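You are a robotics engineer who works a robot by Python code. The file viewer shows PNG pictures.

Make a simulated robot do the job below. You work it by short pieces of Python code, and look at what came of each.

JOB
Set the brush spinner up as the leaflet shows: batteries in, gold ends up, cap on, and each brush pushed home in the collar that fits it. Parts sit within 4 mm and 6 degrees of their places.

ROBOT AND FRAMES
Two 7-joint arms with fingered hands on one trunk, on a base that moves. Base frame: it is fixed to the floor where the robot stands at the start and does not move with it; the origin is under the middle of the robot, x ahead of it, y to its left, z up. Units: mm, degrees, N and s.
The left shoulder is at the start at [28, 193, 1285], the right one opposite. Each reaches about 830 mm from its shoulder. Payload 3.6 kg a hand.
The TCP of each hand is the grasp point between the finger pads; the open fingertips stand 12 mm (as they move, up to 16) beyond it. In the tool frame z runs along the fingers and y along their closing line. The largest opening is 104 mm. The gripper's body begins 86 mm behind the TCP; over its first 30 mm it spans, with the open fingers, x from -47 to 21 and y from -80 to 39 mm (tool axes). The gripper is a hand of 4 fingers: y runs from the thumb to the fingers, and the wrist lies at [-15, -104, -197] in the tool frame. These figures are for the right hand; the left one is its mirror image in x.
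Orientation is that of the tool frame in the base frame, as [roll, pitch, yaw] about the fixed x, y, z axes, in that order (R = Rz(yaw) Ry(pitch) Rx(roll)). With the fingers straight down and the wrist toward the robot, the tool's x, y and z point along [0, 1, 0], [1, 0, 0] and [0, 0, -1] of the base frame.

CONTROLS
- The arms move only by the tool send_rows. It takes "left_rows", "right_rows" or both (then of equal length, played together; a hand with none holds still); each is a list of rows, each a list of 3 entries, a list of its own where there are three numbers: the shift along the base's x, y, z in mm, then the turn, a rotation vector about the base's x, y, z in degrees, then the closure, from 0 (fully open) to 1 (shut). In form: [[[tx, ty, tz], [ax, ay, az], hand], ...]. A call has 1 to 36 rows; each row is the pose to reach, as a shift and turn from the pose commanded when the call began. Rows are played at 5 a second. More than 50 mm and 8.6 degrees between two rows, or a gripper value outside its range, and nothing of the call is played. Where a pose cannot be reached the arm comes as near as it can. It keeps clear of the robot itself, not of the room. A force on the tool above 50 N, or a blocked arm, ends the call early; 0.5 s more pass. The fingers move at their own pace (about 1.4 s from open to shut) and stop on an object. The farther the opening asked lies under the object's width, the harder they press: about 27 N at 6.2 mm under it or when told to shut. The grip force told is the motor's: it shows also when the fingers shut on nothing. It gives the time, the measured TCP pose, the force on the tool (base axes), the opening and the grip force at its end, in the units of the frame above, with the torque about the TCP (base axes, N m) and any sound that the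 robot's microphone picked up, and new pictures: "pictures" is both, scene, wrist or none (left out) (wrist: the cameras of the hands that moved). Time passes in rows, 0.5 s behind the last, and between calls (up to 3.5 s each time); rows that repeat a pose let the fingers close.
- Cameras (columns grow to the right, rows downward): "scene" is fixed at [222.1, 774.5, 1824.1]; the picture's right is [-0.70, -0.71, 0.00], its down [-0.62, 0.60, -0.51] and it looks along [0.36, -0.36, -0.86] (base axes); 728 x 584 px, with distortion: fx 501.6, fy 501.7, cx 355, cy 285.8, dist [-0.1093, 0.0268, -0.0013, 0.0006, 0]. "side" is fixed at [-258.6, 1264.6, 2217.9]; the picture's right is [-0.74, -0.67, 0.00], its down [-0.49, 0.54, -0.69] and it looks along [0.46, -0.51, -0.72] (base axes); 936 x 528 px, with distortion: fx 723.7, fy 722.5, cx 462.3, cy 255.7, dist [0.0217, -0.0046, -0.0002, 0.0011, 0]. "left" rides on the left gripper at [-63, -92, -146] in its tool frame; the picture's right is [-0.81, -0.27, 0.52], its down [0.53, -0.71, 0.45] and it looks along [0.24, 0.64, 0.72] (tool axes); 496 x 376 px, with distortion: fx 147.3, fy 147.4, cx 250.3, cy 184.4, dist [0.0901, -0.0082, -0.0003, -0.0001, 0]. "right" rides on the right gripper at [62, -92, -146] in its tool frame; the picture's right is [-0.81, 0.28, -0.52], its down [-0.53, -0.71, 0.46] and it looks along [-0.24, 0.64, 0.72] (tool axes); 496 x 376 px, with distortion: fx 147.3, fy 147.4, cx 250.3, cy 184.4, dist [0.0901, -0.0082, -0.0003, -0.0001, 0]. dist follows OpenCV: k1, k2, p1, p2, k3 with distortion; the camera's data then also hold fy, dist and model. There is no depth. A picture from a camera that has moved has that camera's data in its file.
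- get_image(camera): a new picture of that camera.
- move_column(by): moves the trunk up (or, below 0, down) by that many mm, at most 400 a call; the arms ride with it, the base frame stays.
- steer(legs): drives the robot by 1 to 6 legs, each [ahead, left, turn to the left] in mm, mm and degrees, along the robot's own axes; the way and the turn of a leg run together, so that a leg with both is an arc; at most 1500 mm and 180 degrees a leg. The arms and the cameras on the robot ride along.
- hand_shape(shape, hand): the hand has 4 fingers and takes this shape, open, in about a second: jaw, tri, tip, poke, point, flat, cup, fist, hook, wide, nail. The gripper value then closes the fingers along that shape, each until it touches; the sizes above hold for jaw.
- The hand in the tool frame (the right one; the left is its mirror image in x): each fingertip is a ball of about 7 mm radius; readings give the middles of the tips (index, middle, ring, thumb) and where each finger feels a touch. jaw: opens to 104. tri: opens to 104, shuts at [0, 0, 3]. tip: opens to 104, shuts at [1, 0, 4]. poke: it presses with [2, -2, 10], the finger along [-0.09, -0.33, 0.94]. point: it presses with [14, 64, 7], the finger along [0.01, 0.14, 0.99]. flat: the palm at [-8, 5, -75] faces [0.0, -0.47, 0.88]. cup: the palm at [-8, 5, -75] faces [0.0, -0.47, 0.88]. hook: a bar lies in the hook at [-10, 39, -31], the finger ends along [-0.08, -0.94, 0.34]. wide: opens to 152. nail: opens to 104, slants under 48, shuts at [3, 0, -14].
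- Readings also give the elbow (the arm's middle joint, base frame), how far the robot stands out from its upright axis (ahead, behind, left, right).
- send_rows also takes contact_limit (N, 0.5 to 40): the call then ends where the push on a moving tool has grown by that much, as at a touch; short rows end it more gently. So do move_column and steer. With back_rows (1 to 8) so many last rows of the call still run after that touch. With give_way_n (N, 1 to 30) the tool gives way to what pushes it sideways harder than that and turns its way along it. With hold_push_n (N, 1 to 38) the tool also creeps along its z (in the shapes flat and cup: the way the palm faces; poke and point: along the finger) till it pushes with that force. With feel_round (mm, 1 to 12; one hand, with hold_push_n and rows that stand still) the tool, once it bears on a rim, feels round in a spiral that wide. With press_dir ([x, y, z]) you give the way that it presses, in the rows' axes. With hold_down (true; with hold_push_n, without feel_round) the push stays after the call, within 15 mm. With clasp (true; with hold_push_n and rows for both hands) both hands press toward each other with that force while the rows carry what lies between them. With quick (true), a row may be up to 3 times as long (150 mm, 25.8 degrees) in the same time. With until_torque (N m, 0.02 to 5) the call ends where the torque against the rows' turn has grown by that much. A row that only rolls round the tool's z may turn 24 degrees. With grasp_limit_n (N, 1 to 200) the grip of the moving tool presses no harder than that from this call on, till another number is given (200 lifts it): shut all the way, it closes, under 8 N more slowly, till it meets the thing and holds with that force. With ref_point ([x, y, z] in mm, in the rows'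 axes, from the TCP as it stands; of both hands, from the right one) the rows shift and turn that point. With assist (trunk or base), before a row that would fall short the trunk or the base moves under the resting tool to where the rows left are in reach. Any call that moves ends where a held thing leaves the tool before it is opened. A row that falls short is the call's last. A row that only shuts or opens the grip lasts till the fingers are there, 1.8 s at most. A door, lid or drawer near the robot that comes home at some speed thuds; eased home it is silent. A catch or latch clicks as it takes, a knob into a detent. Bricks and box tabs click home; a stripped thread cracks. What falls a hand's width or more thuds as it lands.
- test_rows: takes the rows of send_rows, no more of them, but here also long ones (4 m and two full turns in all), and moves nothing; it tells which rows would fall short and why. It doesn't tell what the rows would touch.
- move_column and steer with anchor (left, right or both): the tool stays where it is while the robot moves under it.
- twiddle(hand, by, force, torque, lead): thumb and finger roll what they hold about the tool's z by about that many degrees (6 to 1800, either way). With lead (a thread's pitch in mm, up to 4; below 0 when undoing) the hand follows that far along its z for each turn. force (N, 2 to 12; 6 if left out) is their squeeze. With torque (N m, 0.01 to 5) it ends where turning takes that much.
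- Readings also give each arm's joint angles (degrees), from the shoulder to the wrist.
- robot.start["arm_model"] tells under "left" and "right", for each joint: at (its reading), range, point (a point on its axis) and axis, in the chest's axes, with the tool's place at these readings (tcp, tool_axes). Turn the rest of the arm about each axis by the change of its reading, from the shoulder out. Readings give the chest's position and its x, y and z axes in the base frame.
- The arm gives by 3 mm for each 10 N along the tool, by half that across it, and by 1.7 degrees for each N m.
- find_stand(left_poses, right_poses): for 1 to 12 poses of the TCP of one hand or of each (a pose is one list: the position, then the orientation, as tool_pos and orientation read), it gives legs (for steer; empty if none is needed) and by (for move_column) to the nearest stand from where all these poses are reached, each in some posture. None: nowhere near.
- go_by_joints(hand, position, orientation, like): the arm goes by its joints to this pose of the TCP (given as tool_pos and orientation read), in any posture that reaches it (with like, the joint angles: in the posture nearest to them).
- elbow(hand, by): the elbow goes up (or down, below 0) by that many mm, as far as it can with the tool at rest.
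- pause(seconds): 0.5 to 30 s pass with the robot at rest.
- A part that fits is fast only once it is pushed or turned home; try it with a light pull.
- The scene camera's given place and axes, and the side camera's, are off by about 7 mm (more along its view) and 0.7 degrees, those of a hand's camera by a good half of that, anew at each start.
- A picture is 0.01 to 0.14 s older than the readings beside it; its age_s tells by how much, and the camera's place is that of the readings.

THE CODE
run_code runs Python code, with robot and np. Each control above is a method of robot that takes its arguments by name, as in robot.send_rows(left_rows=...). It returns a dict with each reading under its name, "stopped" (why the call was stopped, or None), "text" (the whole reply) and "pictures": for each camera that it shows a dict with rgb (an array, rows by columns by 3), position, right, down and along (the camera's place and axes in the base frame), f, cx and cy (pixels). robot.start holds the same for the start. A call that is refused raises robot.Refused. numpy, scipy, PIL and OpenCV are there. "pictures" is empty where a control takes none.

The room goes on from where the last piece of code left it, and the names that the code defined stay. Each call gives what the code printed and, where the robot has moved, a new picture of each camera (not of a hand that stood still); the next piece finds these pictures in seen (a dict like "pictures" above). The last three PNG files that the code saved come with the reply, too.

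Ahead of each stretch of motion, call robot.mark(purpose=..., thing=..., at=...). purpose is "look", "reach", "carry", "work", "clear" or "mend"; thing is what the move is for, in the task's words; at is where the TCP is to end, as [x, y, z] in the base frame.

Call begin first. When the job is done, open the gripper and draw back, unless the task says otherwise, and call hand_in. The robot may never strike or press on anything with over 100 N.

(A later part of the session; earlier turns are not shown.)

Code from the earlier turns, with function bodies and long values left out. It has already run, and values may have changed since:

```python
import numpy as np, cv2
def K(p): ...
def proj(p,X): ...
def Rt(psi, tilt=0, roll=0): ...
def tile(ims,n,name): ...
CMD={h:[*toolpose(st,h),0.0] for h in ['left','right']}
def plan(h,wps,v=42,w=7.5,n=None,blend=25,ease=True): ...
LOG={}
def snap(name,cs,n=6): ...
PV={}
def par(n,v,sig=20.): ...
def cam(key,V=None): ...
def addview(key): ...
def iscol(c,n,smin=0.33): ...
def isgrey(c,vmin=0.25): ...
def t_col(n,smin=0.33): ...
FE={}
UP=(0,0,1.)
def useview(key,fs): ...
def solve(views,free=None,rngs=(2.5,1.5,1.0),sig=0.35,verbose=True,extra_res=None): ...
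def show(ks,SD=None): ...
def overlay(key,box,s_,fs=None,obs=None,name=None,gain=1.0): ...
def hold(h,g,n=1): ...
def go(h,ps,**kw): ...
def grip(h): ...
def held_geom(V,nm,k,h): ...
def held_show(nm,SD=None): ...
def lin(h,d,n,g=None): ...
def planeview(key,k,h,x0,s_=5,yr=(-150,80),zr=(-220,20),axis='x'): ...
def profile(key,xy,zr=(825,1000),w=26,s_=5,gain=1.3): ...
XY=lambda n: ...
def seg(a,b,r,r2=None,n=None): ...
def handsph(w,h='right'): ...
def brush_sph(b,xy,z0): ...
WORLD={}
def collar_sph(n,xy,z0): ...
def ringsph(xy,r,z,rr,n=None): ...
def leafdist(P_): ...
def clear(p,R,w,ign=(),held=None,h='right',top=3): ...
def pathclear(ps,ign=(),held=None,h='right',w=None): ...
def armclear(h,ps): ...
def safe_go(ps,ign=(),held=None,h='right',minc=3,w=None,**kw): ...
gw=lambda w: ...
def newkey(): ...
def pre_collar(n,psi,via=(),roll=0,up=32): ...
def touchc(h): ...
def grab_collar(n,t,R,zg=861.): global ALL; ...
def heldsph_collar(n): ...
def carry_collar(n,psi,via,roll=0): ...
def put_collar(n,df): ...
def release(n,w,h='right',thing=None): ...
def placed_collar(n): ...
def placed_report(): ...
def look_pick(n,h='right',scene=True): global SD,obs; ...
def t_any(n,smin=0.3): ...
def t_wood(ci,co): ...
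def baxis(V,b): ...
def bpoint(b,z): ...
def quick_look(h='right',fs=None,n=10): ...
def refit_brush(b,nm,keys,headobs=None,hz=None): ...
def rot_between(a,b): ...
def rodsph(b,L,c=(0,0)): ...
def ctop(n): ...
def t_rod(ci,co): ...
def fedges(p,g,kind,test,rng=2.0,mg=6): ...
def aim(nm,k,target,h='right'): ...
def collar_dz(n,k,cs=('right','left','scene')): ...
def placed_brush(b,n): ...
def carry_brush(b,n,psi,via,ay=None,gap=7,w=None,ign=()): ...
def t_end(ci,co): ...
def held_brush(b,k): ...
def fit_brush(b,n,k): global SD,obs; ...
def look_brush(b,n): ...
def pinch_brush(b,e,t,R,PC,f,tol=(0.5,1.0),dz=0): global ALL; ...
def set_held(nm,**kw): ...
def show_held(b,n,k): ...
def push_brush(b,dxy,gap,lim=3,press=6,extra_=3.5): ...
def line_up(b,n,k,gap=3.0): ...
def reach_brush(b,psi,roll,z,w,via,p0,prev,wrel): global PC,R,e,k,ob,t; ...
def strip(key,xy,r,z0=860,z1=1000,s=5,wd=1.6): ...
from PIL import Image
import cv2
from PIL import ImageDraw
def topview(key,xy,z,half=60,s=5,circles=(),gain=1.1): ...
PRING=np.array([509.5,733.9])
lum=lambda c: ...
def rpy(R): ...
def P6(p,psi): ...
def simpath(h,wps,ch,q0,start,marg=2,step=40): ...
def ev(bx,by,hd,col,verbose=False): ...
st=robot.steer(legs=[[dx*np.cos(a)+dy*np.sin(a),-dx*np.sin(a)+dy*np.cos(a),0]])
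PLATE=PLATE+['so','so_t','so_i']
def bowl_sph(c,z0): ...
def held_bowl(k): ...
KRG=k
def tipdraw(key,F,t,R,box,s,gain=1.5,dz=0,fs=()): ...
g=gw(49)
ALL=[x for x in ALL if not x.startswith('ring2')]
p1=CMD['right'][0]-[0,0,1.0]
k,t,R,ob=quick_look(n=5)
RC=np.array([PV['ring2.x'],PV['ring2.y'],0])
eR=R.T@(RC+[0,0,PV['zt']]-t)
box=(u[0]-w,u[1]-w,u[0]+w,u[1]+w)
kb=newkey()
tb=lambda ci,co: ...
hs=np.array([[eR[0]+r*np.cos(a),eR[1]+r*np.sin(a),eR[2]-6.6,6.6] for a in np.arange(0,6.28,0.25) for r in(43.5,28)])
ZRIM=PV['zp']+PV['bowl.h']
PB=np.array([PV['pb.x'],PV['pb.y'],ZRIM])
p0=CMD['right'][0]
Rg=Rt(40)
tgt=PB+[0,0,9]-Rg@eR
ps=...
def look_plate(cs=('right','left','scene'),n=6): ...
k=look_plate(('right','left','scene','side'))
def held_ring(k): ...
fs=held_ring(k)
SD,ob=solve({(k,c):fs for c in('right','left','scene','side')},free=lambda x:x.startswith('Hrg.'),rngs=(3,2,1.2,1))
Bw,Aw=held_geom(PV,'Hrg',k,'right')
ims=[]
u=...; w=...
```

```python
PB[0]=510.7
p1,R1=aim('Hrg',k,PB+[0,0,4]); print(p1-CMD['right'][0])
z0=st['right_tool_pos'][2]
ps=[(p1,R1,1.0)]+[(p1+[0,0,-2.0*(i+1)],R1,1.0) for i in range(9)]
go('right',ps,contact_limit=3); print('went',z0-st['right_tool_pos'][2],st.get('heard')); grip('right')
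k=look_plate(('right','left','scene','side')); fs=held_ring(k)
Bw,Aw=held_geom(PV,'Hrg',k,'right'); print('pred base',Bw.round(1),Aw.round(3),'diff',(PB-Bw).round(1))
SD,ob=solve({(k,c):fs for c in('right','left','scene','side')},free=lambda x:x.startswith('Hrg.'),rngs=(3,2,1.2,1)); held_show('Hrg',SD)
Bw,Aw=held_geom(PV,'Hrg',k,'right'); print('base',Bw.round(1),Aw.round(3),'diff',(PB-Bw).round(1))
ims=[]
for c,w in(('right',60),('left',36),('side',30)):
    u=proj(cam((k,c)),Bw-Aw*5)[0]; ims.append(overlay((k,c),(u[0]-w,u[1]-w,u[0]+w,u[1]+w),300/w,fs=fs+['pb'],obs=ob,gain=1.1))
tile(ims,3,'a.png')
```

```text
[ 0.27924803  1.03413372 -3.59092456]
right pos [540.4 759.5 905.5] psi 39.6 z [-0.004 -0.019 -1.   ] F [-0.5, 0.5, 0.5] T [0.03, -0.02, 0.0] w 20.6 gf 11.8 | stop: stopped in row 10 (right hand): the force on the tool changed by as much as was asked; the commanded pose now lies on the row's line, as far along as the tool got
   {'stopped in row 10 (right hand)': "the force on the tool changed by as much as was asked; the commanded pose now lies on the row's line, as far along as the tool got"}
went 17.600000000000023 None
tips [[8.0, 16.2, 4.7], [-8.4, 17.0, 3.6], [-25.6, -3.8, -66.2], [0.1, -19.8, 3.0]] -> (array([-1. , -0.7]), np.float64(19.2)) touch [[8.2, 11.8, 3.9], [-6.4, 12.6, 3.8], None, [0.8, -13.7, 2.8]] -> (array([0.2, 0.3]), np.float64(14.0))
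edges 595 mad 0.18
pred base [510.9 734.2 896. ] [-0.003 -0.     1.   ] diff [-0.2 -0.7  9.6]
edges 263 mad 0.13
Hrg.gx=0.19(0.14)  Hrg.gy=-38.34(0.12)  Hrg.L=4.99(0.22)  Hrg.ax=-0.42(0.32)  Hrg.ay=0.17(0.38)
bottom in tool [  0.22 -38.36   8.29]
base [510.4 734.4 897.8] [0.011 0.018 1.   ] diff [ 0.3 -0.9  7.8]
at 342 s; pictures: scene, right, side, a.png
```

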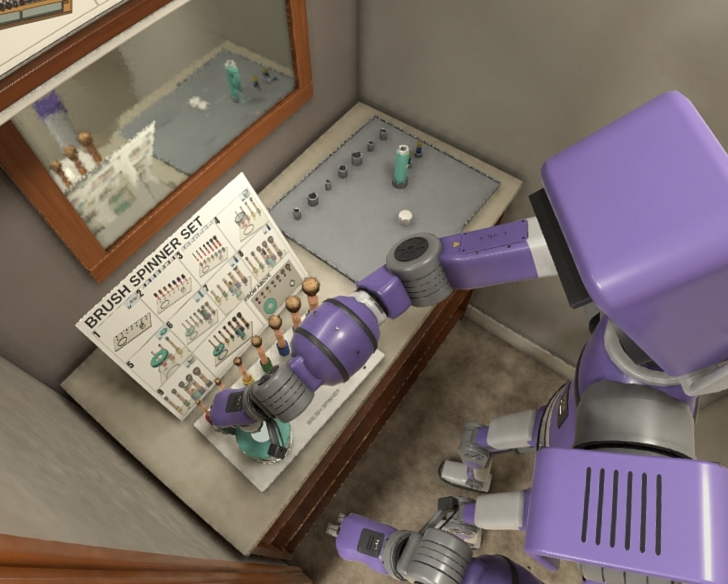

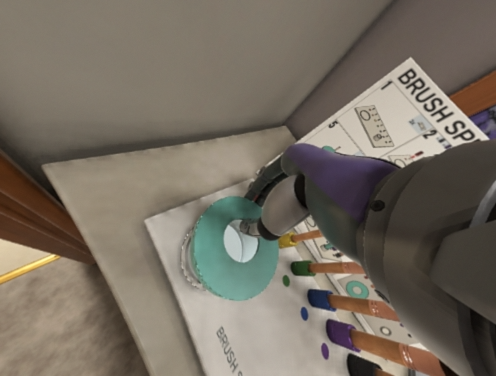

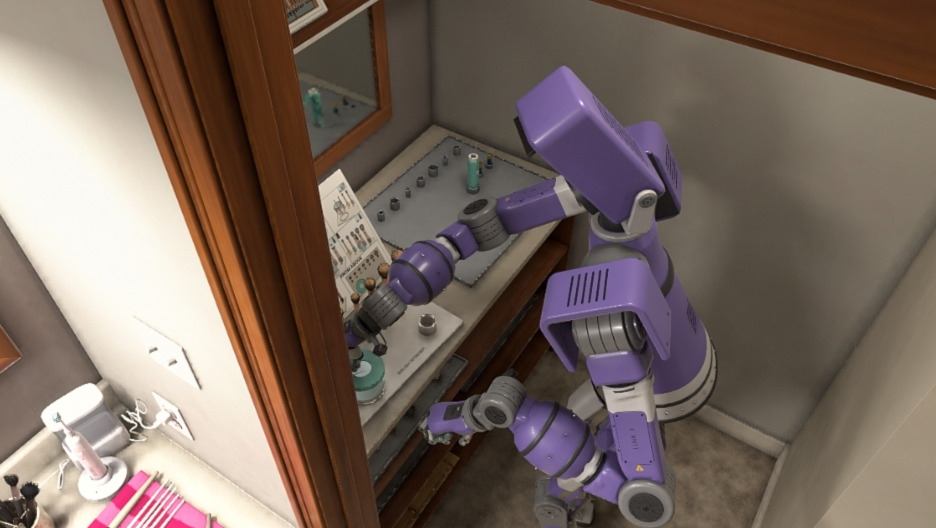

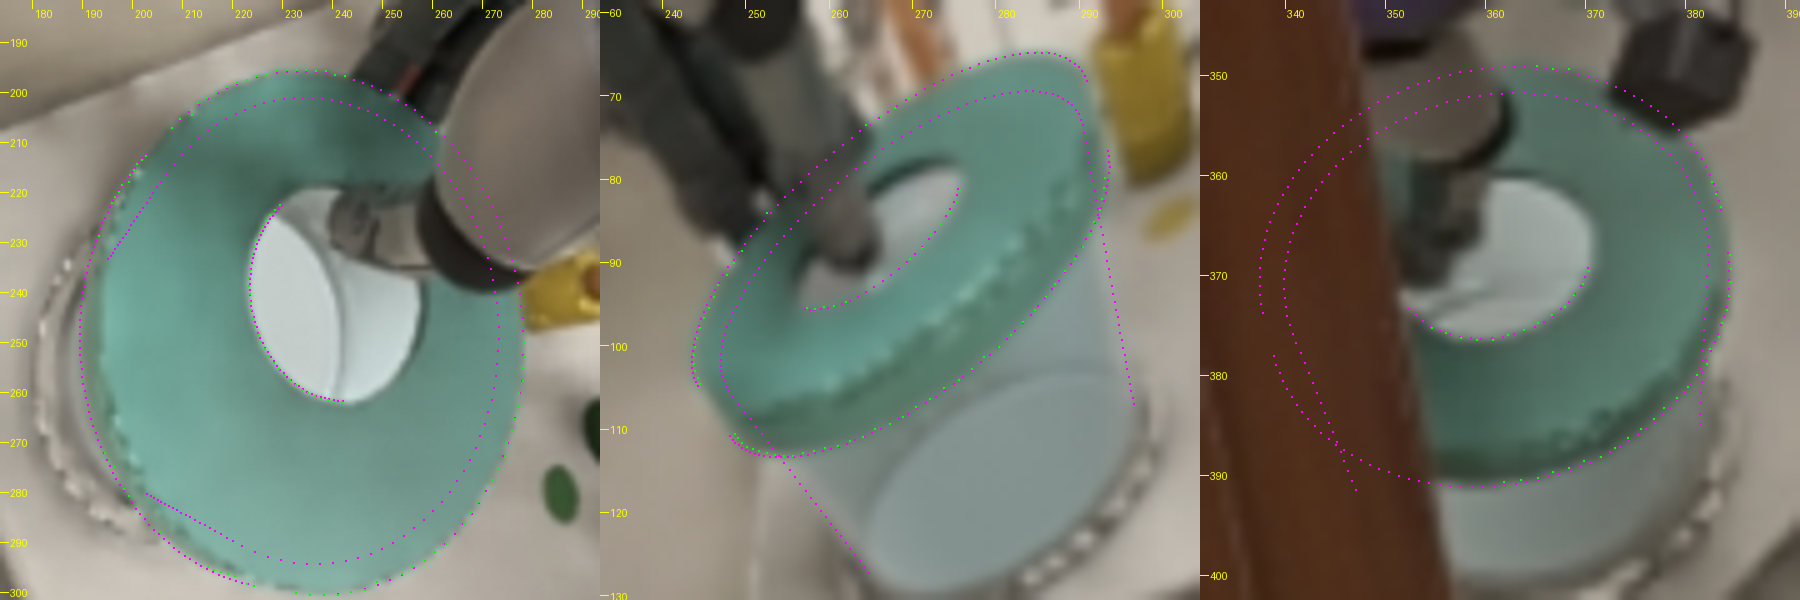

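```python
robot.mark(purpose='work',thing='splash ring',at=[float(x) for x in CMD['right'][0]])
z0=st['right_tool_pos'][2]
go('right',hold('right',1.0,3),hold_push_n=6); print('sank',z0-st['right_tool_pos'][2],st.get('heard')); grip('right')
k=look_plate(('right','left','scene','side')); fs=held_ring(k)
SD,ob=solve({(k,c):fs for c in('right','left','scene','side')},free=lambda x:x.startswith('Hrg.'),rngs=(3,2,1.2,1)); held_show('Hrg',SD)
Bw,Aw=held_geom(PV,'Hrg',k,'right'); print('base',Bw.round(1),Aw.round(3),'diff',(PB-Bw).round(1))
# spinner and button from the two close views taken at the splash ring
def unwrap(key,xy,r,z0,z1,az0=100,az1=260,s=6):
    p=cam(key); zs=np.arange(z1,z0,-1/s); az=np.radians(np.arange(az0,az1,0.25))
    A_,Z=np.meshgrid(az,zs); X=np.stack([xy[0]+r*np.cos(A_),xy[1]+r*np.sin(A_),Z],-1).reshape(-1,3)
    m=proj(p,X).astype(np.float32).reshape(*A_.shape,2)
    im=Image.fromarray(np.clip(cv2.remap(p['rgb'].astype(np.float32),m[...,0],m[...,1],cv2.INTER_CUBIC)*1.2,0,255).astype(np.uint8)); d=ImageDraw.Draw(im)
    for a in range(az0,az1,10): d.line([(a-az0)*4,0,(a-az0)*4,8],fill=(255,255,0)); d.text(((a-az0)*4+2,8),str(a),fill=(255,255,0))
    for z in range(int(z0)//10*10+10,int(z1),10): d.text((2,(z1-z)*s-5),str(z),fill=(255,255,0))
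    return im
print([(kk,[c for c in LOG[kk] if c!='st']) for kk in list(LOG)[-14:]],KRG)
tile([unwrap((KRG,'right'),(PV['sp.x'],PV['sp.y']),15.8,845,965)],1,'a.png')
```

```text
right pos [541.1 759.5 904.8] psi 39.6 z [-0.003 -0.018 -1.   ] F [0.2, -0.4, 6.3] T [0.06, -0.04, 0.0] w 21.2 gf 11.9 | stop: None
   {'left_mean force': [-0.18, -0.15, -0.2]}
sank 0.7000000000000455 None
tips [[8.0, 16.2, 4.7], [-8.4, 17.0, 3.6], [-25.6, -3.8, -66.2], [0.1, -19.8, 3.0]] -> (array([-1. , -0.7]), np.float64(19.2)) touch [[7.7, 11.6, 3.6], [-5.7, 12.5, 4.1], None, [0.5, -14.8, 2.6]] -> (array([ 0.2, -0.5]), np.float64(14.3))
edges 591 mad 0.19
edges 266 mad 0.14
Hrg.gx=-0.04(0.15)  Hrg.gy=-38.38(0.14)  Hrg.L=4.84(0.23)  Hrg.ax=-0.32(0.33)  Hrg.ay=0.37(0.39)
bottom in tool [ -0.02 -38.41   8.14]
base [510.9 734.4 897.6] [0.012 0.016 1.   ] diff [-0.2 -0.9  8. ]
[('s58', ['right', 'left', 'scene', 'side']), ('s59', ['right']), ('s60', ['right', 'left', 'scene']), ('s61', ['right', 'left', 'scene']), ('s62', ['right']), ('s63', ['scene', 'side']), ('s64', ['right']), ('s65', ['right', 'scene', 'side']), ('s66', ['right']), ('s67', ['right']), ('s68', ['scene', 'side', 'left']), ('s69', ['right', 'left', 'scene', 'side']), ('s70', ['right', 'left', 'scene', 'side']), ('s71', ['right', 'left', 'scene', 'side'])] s62
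at 343 s; pictures: scene, side, a.png
```

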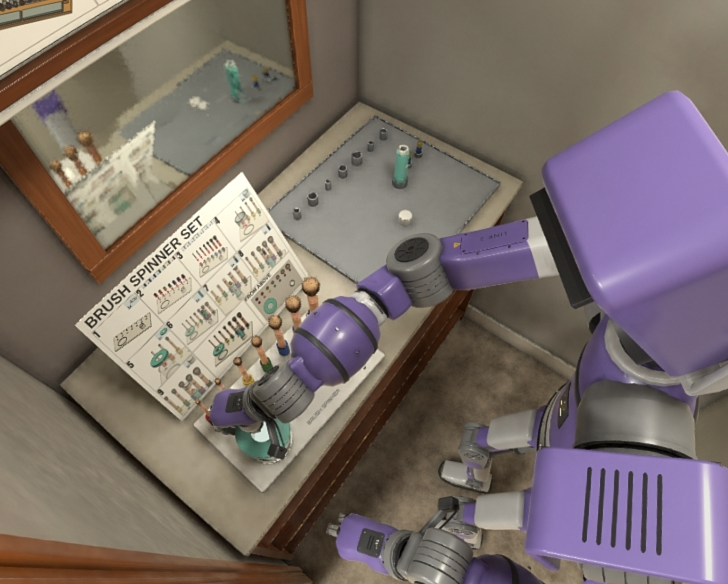

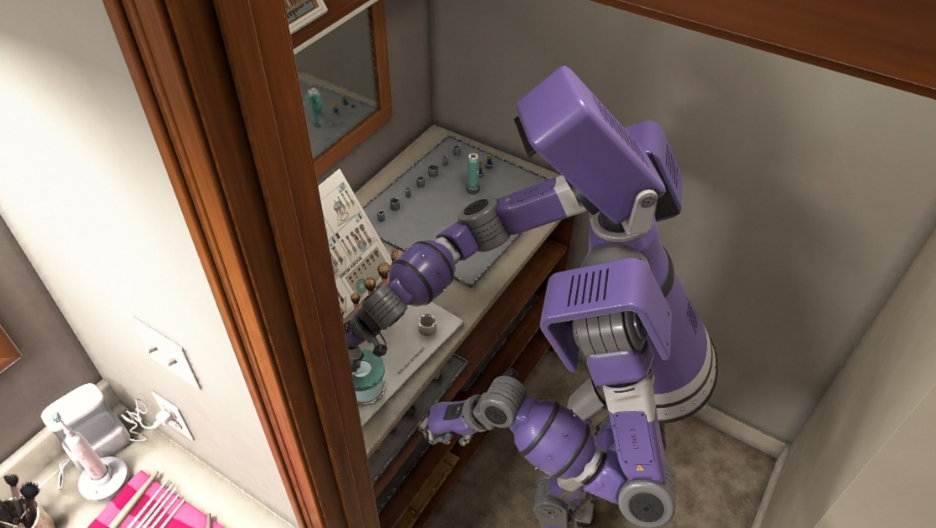

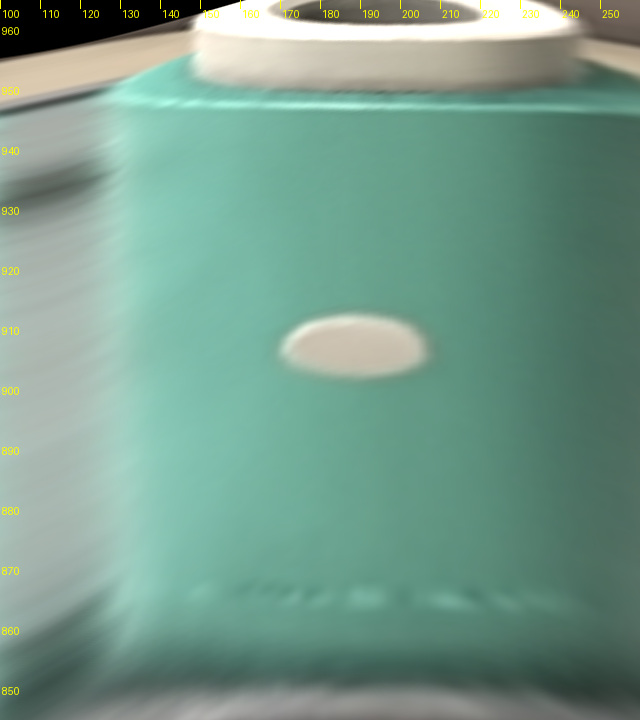

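```python
SPX=lambda V:(V['sp.x'],V['sp.y'],V['zt'])
par('sp.rn',13.5,1);par('sp.h',125,2);par('sp.ri',7.8,1);par('sp.hs',115.5,2);par('sp.rl',15.3,1)
white=lambda c:(c.min(1)>0.75*c.max(1))
FE['sp_n']=dict(fn=lambda V:(SPX(V),UP,V['sp.rn'],V['sp.hs']+3,V['sp.rn'],V['sp.h']),kind='t',test=lambda ci,co:white(ci)&(lum(ci)>1.15*lum(co)))
FE['sp_i']=dict(fn=lambda V:(SPX(V),UP,V['sp.ri'],0,V['sp.ri'],V['sp.h']),kind='c',test=lambda ci,co:white(co)&(lum(ci)<0.85*lum(co)))
FE['sp_l']=dict(fn=lambda V:(SPX(V),UP,V['sp.rl'],22,V['sp.rl'],31),kind='s',test=t_col('teal',0.2))
vs={(kk,'right'):['sp','sp_n','sp_i','sp_l','bat1','bat2'] for kk in ('s62','s64','s65','s66','s67','s54','s47','s22','s24','s20')}
vs.update({('s68','scene'):['sp','sp_n','sp_i','bat1','bat2'],('s68','side'):['sp','sp_n','sp_i','bat1','bat2']})
SD,ob=solve(vs,free=lambda x:x.startswith(('sp.','bat')),rngs=(2.5,1.5,1,1)); show(sorted(SD),SD)
ims=[]
for key,X,w in ((('s62','right'),(784,67,955),45),(('s22','right'),(784,67,955),25),(('s68','scene'),(784,67,955),12),(('s62','right'),(784,67,860),36),(('s62','right'),(816,-20,865),36),(('s54','right'),(816,-20,865),42)):
    u=proj(cam(key),X)[0]; ims.append(overlay(key,(u[0]-w,u[1]-w,u[0]+w,u[1]+w),300/w,fs=['sp','sp_n','sp_i','sp_l','bat1','bat2'],obs=ob,gain=1.2))
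tile(ims,3,'a.png')
tile([unwrap(key,(PV['sp.x'],PV['sp.y']),PV['sp.r']+0.7,890,925,az0=140,az1=240) for key in (('s62','right'),('s66','right'),('s22','right'),('s20','right'),('s16','right'),('s5','right'))],3,'b.png')
for key in (('s62','right'),('s66','right'),('s22','right'),('s20','right'),('s16','right'),('s5','right')):
    d=cam(key)['position'][:2]-[784,67]; print(key,round(np.degrees(np.arctan2(d[1],d[0]))%360),round(np.linalg.norm(d)))
```

```text
edges 1360 mad 0.22
bat.h=47.82(0.18)  bat.r=6.76(0.07)  bat1.x=818.73(0.14)  bat1.y=-44.63(0.16)  bat2.x=812.50(0.14)  bat2.y=4.90(0.09)  sp.h=124.27(0.04)  sp.hs=115.50(2.00)  sp.r=15.90(0.03)  sp.ri=8.39(0.05)  sp.rl=15.71(0.08)  sp.rn=12.83(0.06)  sp.x=783.86(0.07)  sp.y=66.93(0.03)
('s62', 'right') 193 113
('s66', 'right') 192 116
('s22', 'right') 98 133
('s20', 'right') 13 155
('s16', 'right') 96 191
('s5', 'right') 180 441
at 343 s; pictures: a.png, b.png
```

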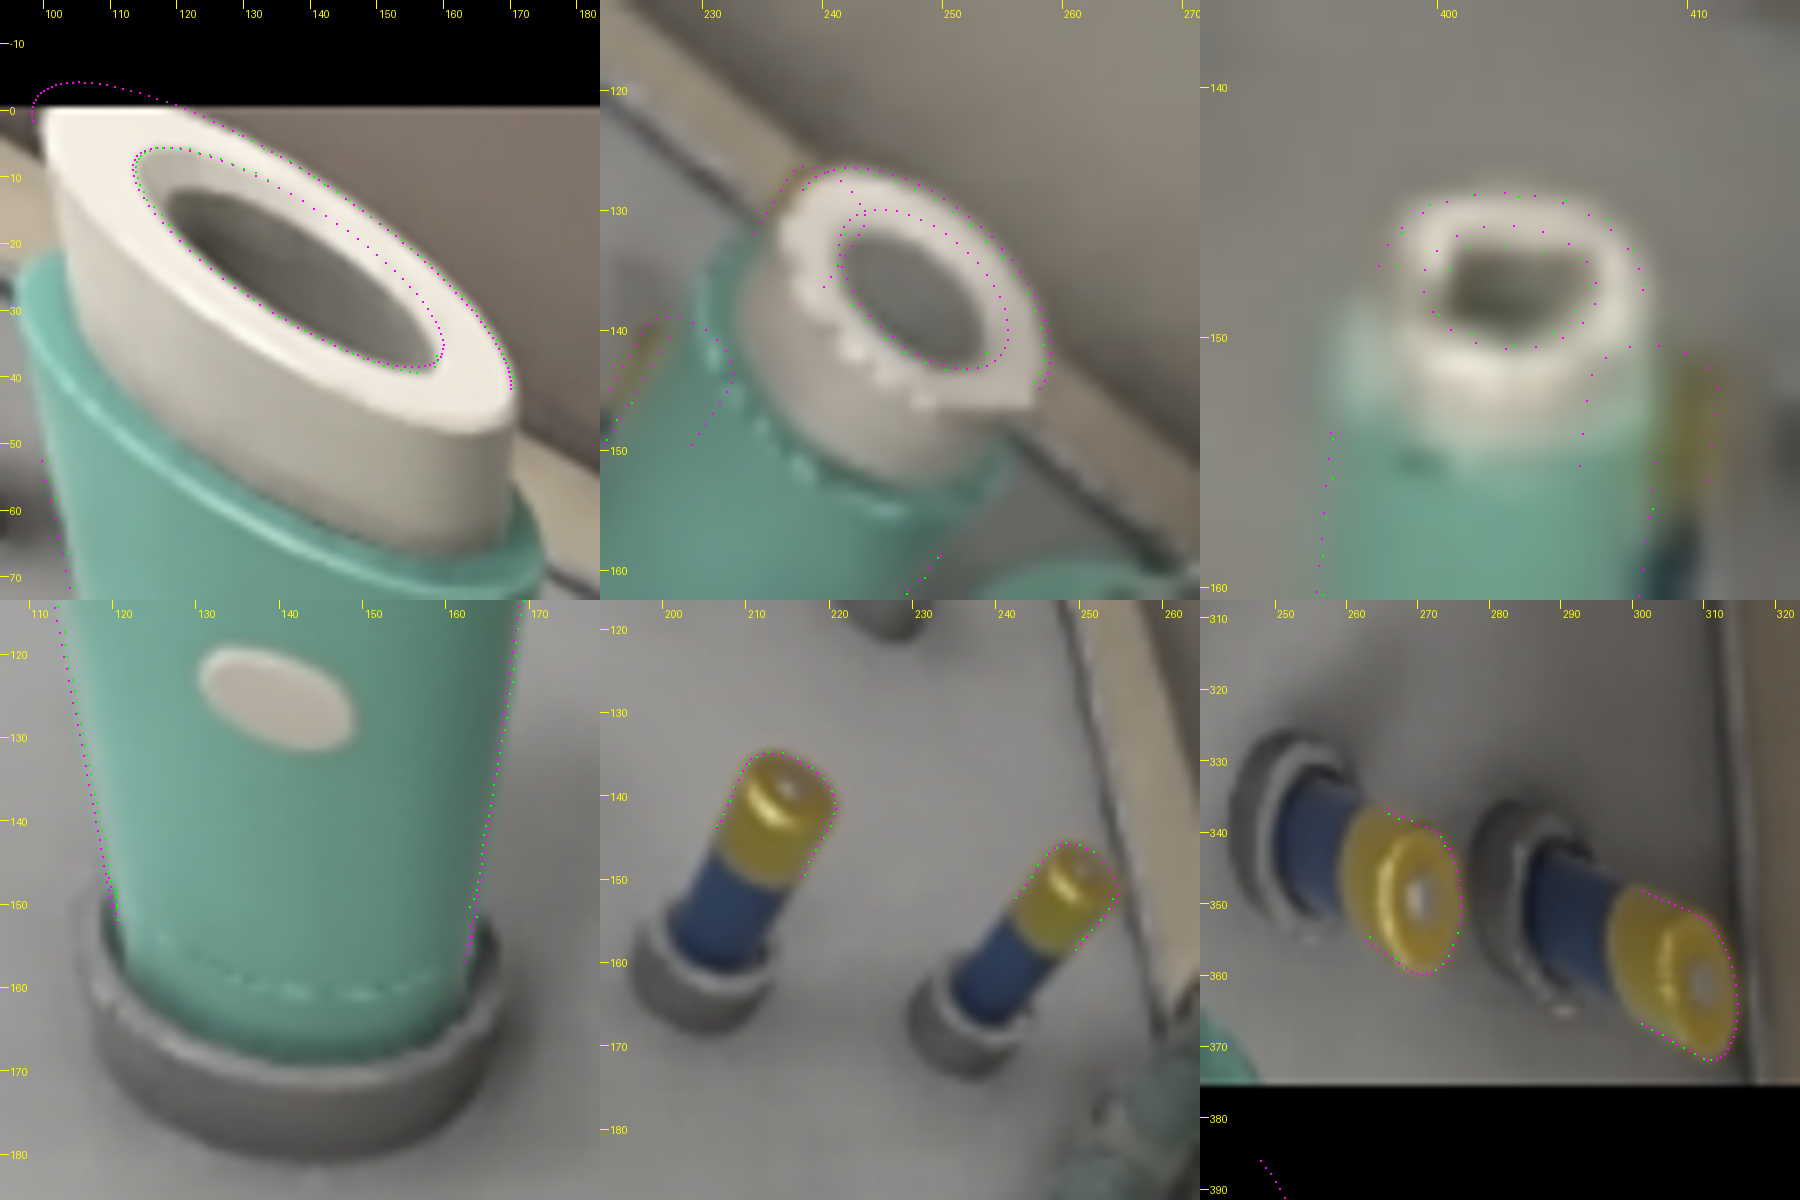

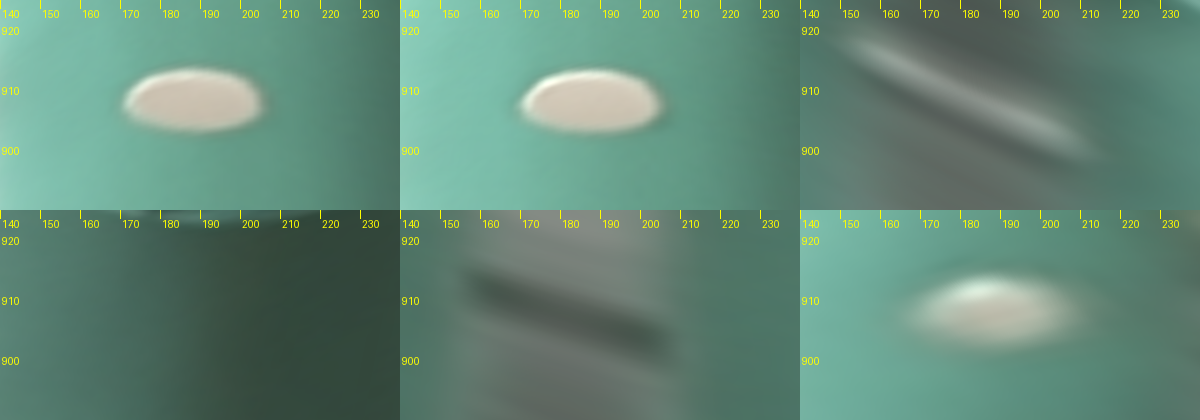

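```python
p0=release('ring',48,thing='splash ring'); print(st.get('right_touch'),st['right_fingertips'])
assert st.get('right_touch') is None
WORLD['p_ring']=np.array([[510.7+r*np.cos(a),734+r*np.sin(a),904.5,6.6] for a in np.arange(0,6.28,0.25) for r in(43.5,28)])
psi=18; R=Rt(psi); PC=np.array([0.2,0.3,0]); SP=np.array([PV['sp.x'],PV['sp.y'],0]); pg=SP-R@PC+[0.5,0,934]
robot.mark(purpose='reach',thing='spinner',at=[float(x) for x in pg])
g=gw(56)
ps=plan('right',[(p0+[0,0,40],None,gw(48)),((532,560,975),Rt(28),g),((575,390,990),Rt(20),g),((740,120,1000),R,g),(pg+[0,0,58],R,g),(pg,R,g)],v=42,blend=20); print(len(ps))
print('target',pathclear(ps[-8:],[x for x in WORLD if x!='sp']))
safe_go(ps,ign=('p_ring','p_bowl','sp'))
ALL=[x for x in ALL if not x.startswith('ring')]+['sp_n','sp_i']
k,t,R,ob=quick_look(n=6); e=R.T@(SP+[0,0,PV['zt']]-t); print(t.round(1),'spinner base in tool',e.round(2),st['right_fingertips'],st.get('right_touch'))
u=proj(cam((k,'right')),SP+[0,0,915])[0]; w=50; box=(u[0]-w,u[1]-w,u[0]+w,u[1]+w)
tile([overlay((k,'right'),box,400/w,fs=['sp','sp_n','sp_i'],obs=ob,gain=1.3)],1,'a.png')
# splash ring now that the hand is away
kb=newkey(); snap(kb,['scene','side','left'],n=8); addview((kb,'left'))
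solve({(kb,'left'):PLATE},free=lambda x:x.startswith(kb+'.'),rngs=(2,1),verbose=False)
par('pr.x',510.7,3);par('pr.y',734.2,3);par('pr.z',897.5,3);par('pr.tx',0,3);par('pr.ty',0,3)
def prg(V):
    A=np.array([V['pr.tx'],V['pr.ty'],57.3]); return (V['pr.x'],V['pr.y'],V['pr.z']),A/np.linalg.norm(A)
FE['pr']=dict(fn=lambda V:(*prg(V),V['ring.r'],0,V['ring.r'],V['ring.h']),kind='tb',test=t_col('teal',0.2))
FE['pr_h']=dict(fn=lambda V:(*prg(V),V['ring.ri'],0,V['ring.ri'],V['ring.h']),kind='n',test=lambda ci,co:iscol(co,'teal',0.2)&~iscol(ci,'teal',0.2))
SD,ob=solve({(kb,c):['pr','pr_h'] for c in('scene','side','left')},free=lambda x:x.startswith('pr.'),rngs=(2,1.5,1)); show(sorted(SD),SD)
ims=[]
for c,w in(('scene',36),('side',30),('left',36)):
    u=proj(cam((kb,c)),np.r_[PRING,880])[0]; ims.append(overlay((kb,c),(u[0]-w,u[1]-w,u[0]+w,u[1]+w),300/w,fs=['pr','pr_h','pring'],obs=ob,gain=1.1))
tile(ims,3,'b.png')
```

```text
None [[8.1, 31.9, 4.1], [-8.0, 31.2, 4.8], [-25.1, -7.4, -55.3], [-0.2, -32.3, 3.7]]
23
clearance [(11.6, 6, 'thumb', 'sp'), (87.3, 0, 'index', 'table'), (116.5, 0, 'middle', 'leaflet')]
target 11.6
clearance [(15.2, 0, 'middle', 'p_b3'), (17.2, 8, 'middle', 'p_b5'), (24.3, 2, 'middle', 'p_b6'), (26.7, 7, 'middle', 'p_b2')]
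arm (108, 17, 'wall') ikerr 0.0 q [ 54.  86. -67.  74.  99. -27.  -5.]
right pos [785.6  65.2 929.3] psi 18.3 z [-0.003 -0.007 -1.   ] F [-0.4, 0.0, 0.4] T [0.0, 0.0, -0.04] w 55.8 gf 0.1 | stop: None
edges 104 mad 0.18
[784.3  65.8 929.1] spinner base in tool [ 1.57  0.26 95.84] [[8.4, 36.3, 3.6], [-8.4, 34.7, 3.9], [-25.1, -7.4, -55.3], [-0.9, -36.9, 2.9]] None
edges 252 mad 0.12
pr.tx=-0.01(0.33)  pr.ty=-0.41(0.42)  pr.x=511.06(0.25)  pr.y=734.33(0.19)  pr.z=897.00(0.25)
at 350 s; pictures: scene, right, side, a.png, b.png
```

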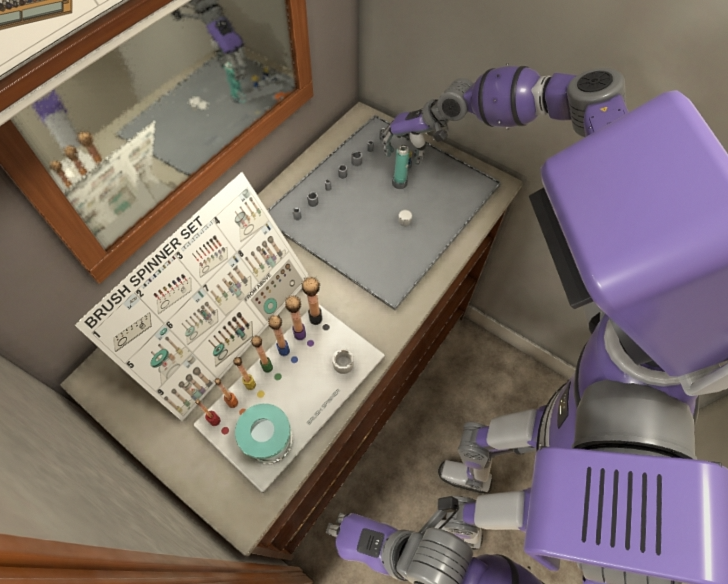

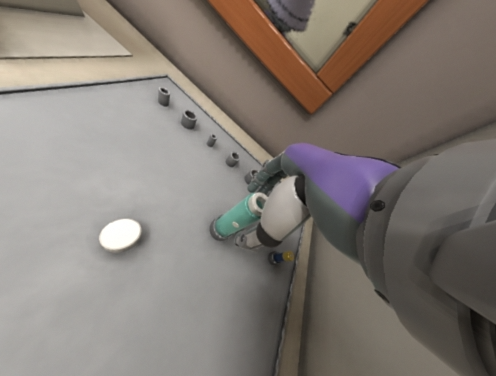

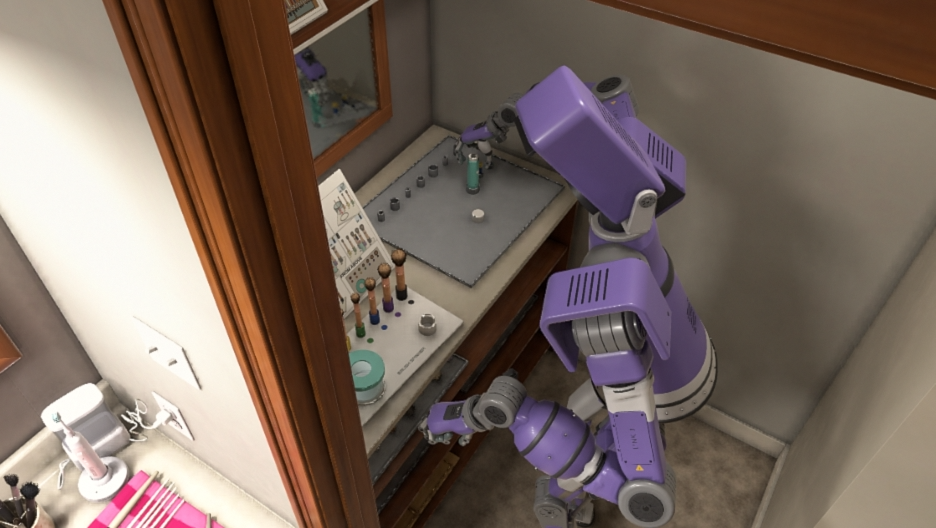

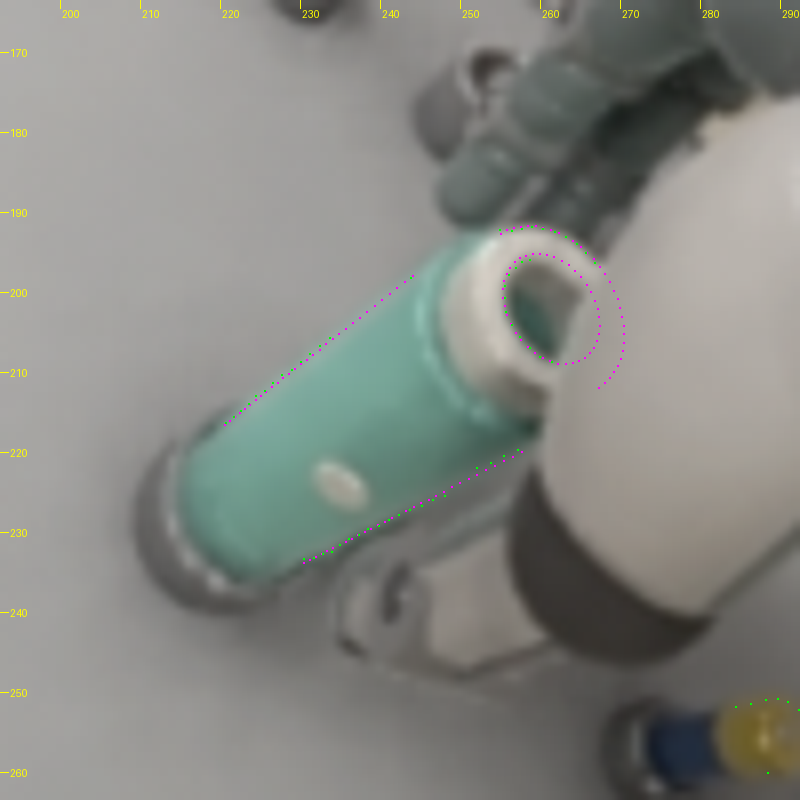

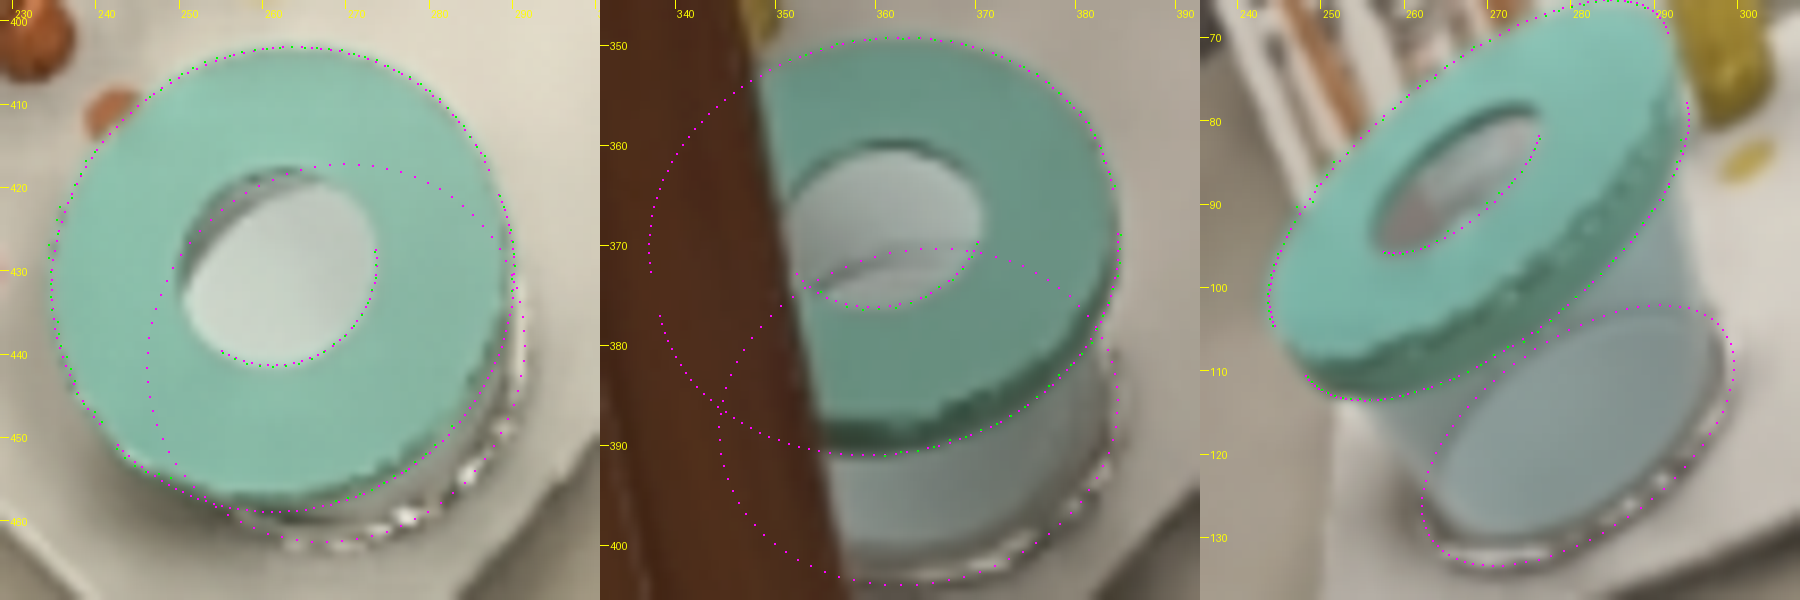

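```python
WORLD['p_ring'][:,0]+=0.4
go('right',hold('right',1.0),grasp_limit_n=18); grip('right'); T=st['right_touch']
assert T[0] is not None and T[1] is not None and T[3] is not None and T[2] is None
c=touchc('right'); LS=t[2]-PV['zt']; A0=R.T@[0,0,1.]; print(c,LS,A0)
WORLD.pop('sp',None); ALL=[x for x in ALL if not x.startswith('sp')]
Bt=np.r_[c,3.3]-A0*(LS-3.3)
hs=seg(Bt+A0*15.9,np.r_[c,-10],15.9)
SO=np.array([PV['so.x'],PV['so.y'],PV['zp']+PV['so.h']])
psi=15.2; R0=Rt(psi); Rg=rot_between(R0@A0,[0,0,1])@R0; tgt=SO+[0,0,9]-Rg@Bt; p0=CMD['right'][0]
robot.mark(purpose='carry',thing='spinner',at=[float(x) for x in tgt-[0,0,37]])
ps=plan('right',[(p0+[0,0,52],None,1),((640,280,992),Rg,1),((560,420,994),Rg,1),(tgt+[0,-6,24],Rg,1),(tgt,Rg,1)],v=36,blend=20); print(len(ps))
safe_go(ps,held=hs,w=32); grip('right')
k=look_plate(('right','left','scene','side'))
c=touchc('right'); par('Hsp.gx',c[0],1.0);par('Hsp.gy',c[1],1.0);par('Hsp.L',LS-3.3,1.5);par('Hsp.ax',57.3*A0[0],3);par('Hsp.ay',57.3*A0[1],3)
def held_sp(k):
    g=lambda V:held_geom(V,'Hsp',k,'right')
    FE['Hsp'+k]=dict(fn=lambda V:(*g(V),V['sp.r'],4,V['sp.r'],108),kind='s',test=t_col('teal',0.2))
    FE['Hsp'+k+'e']=dict(fn=lambda V:(*g(V),V['sp.rl'],0,V['sp.rl'],30),kind='b',test=t_col('teal',0.2))
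    FE['Hsp'+k+'n']=dict(FE['sp_n'],fn=lambda V:(*g(V),V['sp.rn'],V['sp.hs']+3,V['sp.rn'],V['sp.h']))
    FE['Hsp'+k+'i']=dict(FE['sp_i'],fn=lambda V:(*g(V),V['sp.ri'],0,V['sp.ri'],V['sp.h']))
    return ['Hsp'+k+x for x in('','e','n','i')]
fs=held_sp(k)
SD,ob=solve({(k,'right'):fs,(k,'left'):fs[:2],(k,'scene'):fs[:2],(k,'side'):fs[:2]},free=lambda x:x.startswith('Hsp.'),rngs=(3,2,1.2,1)); held_show('Hsp',SD)
Bw,Aw=held_geom(PV,'Hsp',k,'right'); print('base',Bw.round(1),Aw.round(3),'diff',(SO-Bw).round(1))
ims=[]
for c_,w in(('right',45),('left',45),('scene',30),('side',30)):
    u=proj(cam((k,c_)),Bw+Aw*25)[0]; ims.append(overlay((k,c_),(u[0]-w,u[1]-w,u[0]+w,u[1]+w),350/w,fs=fs+['so','so_i'],obs=ob,gain=1.1))
tile(ims,2,'a.png')
```

```text
right pos [785.5  65.1 929.3] psi 18.3 z [-0.003 -0.007 -1.   ] F [0.1, -0.3, -0.9] T [-0.05, -0.02, 0.0] w 23.8 gf 12.9 | stop: None
   {'left_mean force': [-0.2, 0.01, -0.02]}
tips [[9.3, 17.4, 3.9], [-8.6, 14.3, 3.5], [-24.7, -7.0, -58.5], [0.1, -22.0, 2.8]] -> (array([ 3.4, -2. ]), np.float64(20.3)) touch [[6.7, 13.5, 3.9], [-7.1, 11.4, 3.6], None, [0.3, -16.8, 3.0]] -> (array([ 1.9, -1.3]), np.float64(15.6))
[ 2.65 -1.65] 95.84951838429492 [-0.00359578 -0.00300792 -0.99998901]
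19
clearance [(12.0, 18, 'held', 'sock'), (38.0, 5, 'held', 'cap'), (41.9, 15, 'middle', 'p_b5'), (48.4, 0, 'held', 'bat2')]
arm (109, 1, 'wall') ikerr 0.0 q [  61.   34.  -69.  125.   21. -105.   85.]
right pos [525.4 515.2 965.4] psi 15.3 z [-0.007 -0.013 -1.   ] F [0.9, -0.1, -1.1] T [0.01, 0.01, 0.03] w 20.1 gf 17.9 | stop: None
tips [[9.3, 16.5, 3.1], [-8.6, 14.3, 3.5], [-25.6, -4.2, -65.9], [0.1, -22.0, 2.8]] -> (array([ 2.5, -2.2]), np.float64(19.9)) touch [[6.7, 13.9, 3.7], [-6.5, 11.5, 3.5], None, [-0.2, -16.9, 2.9]] -> (array([ 2.7, -1.4]), np.float64(15.8))
edges 494 mad 0.19
edges 57 mad 0.16
Hsp.gx=1.38(0.45)  Hsp.gy=-2.29(0.73)  Hsp.L=92.21(0.75)  Hsp.ax=0.59(0.28)  Hsp.ay=-1.48(0.35)
bottom in tool [ 0.44  0.08 95.47]
base [524.7 514.1 870.4] [-0.023  0.016  1.   ] diff [-1.4  5.3 -5.8]
at 356 s; pictures: scene, right, side, a.png
```

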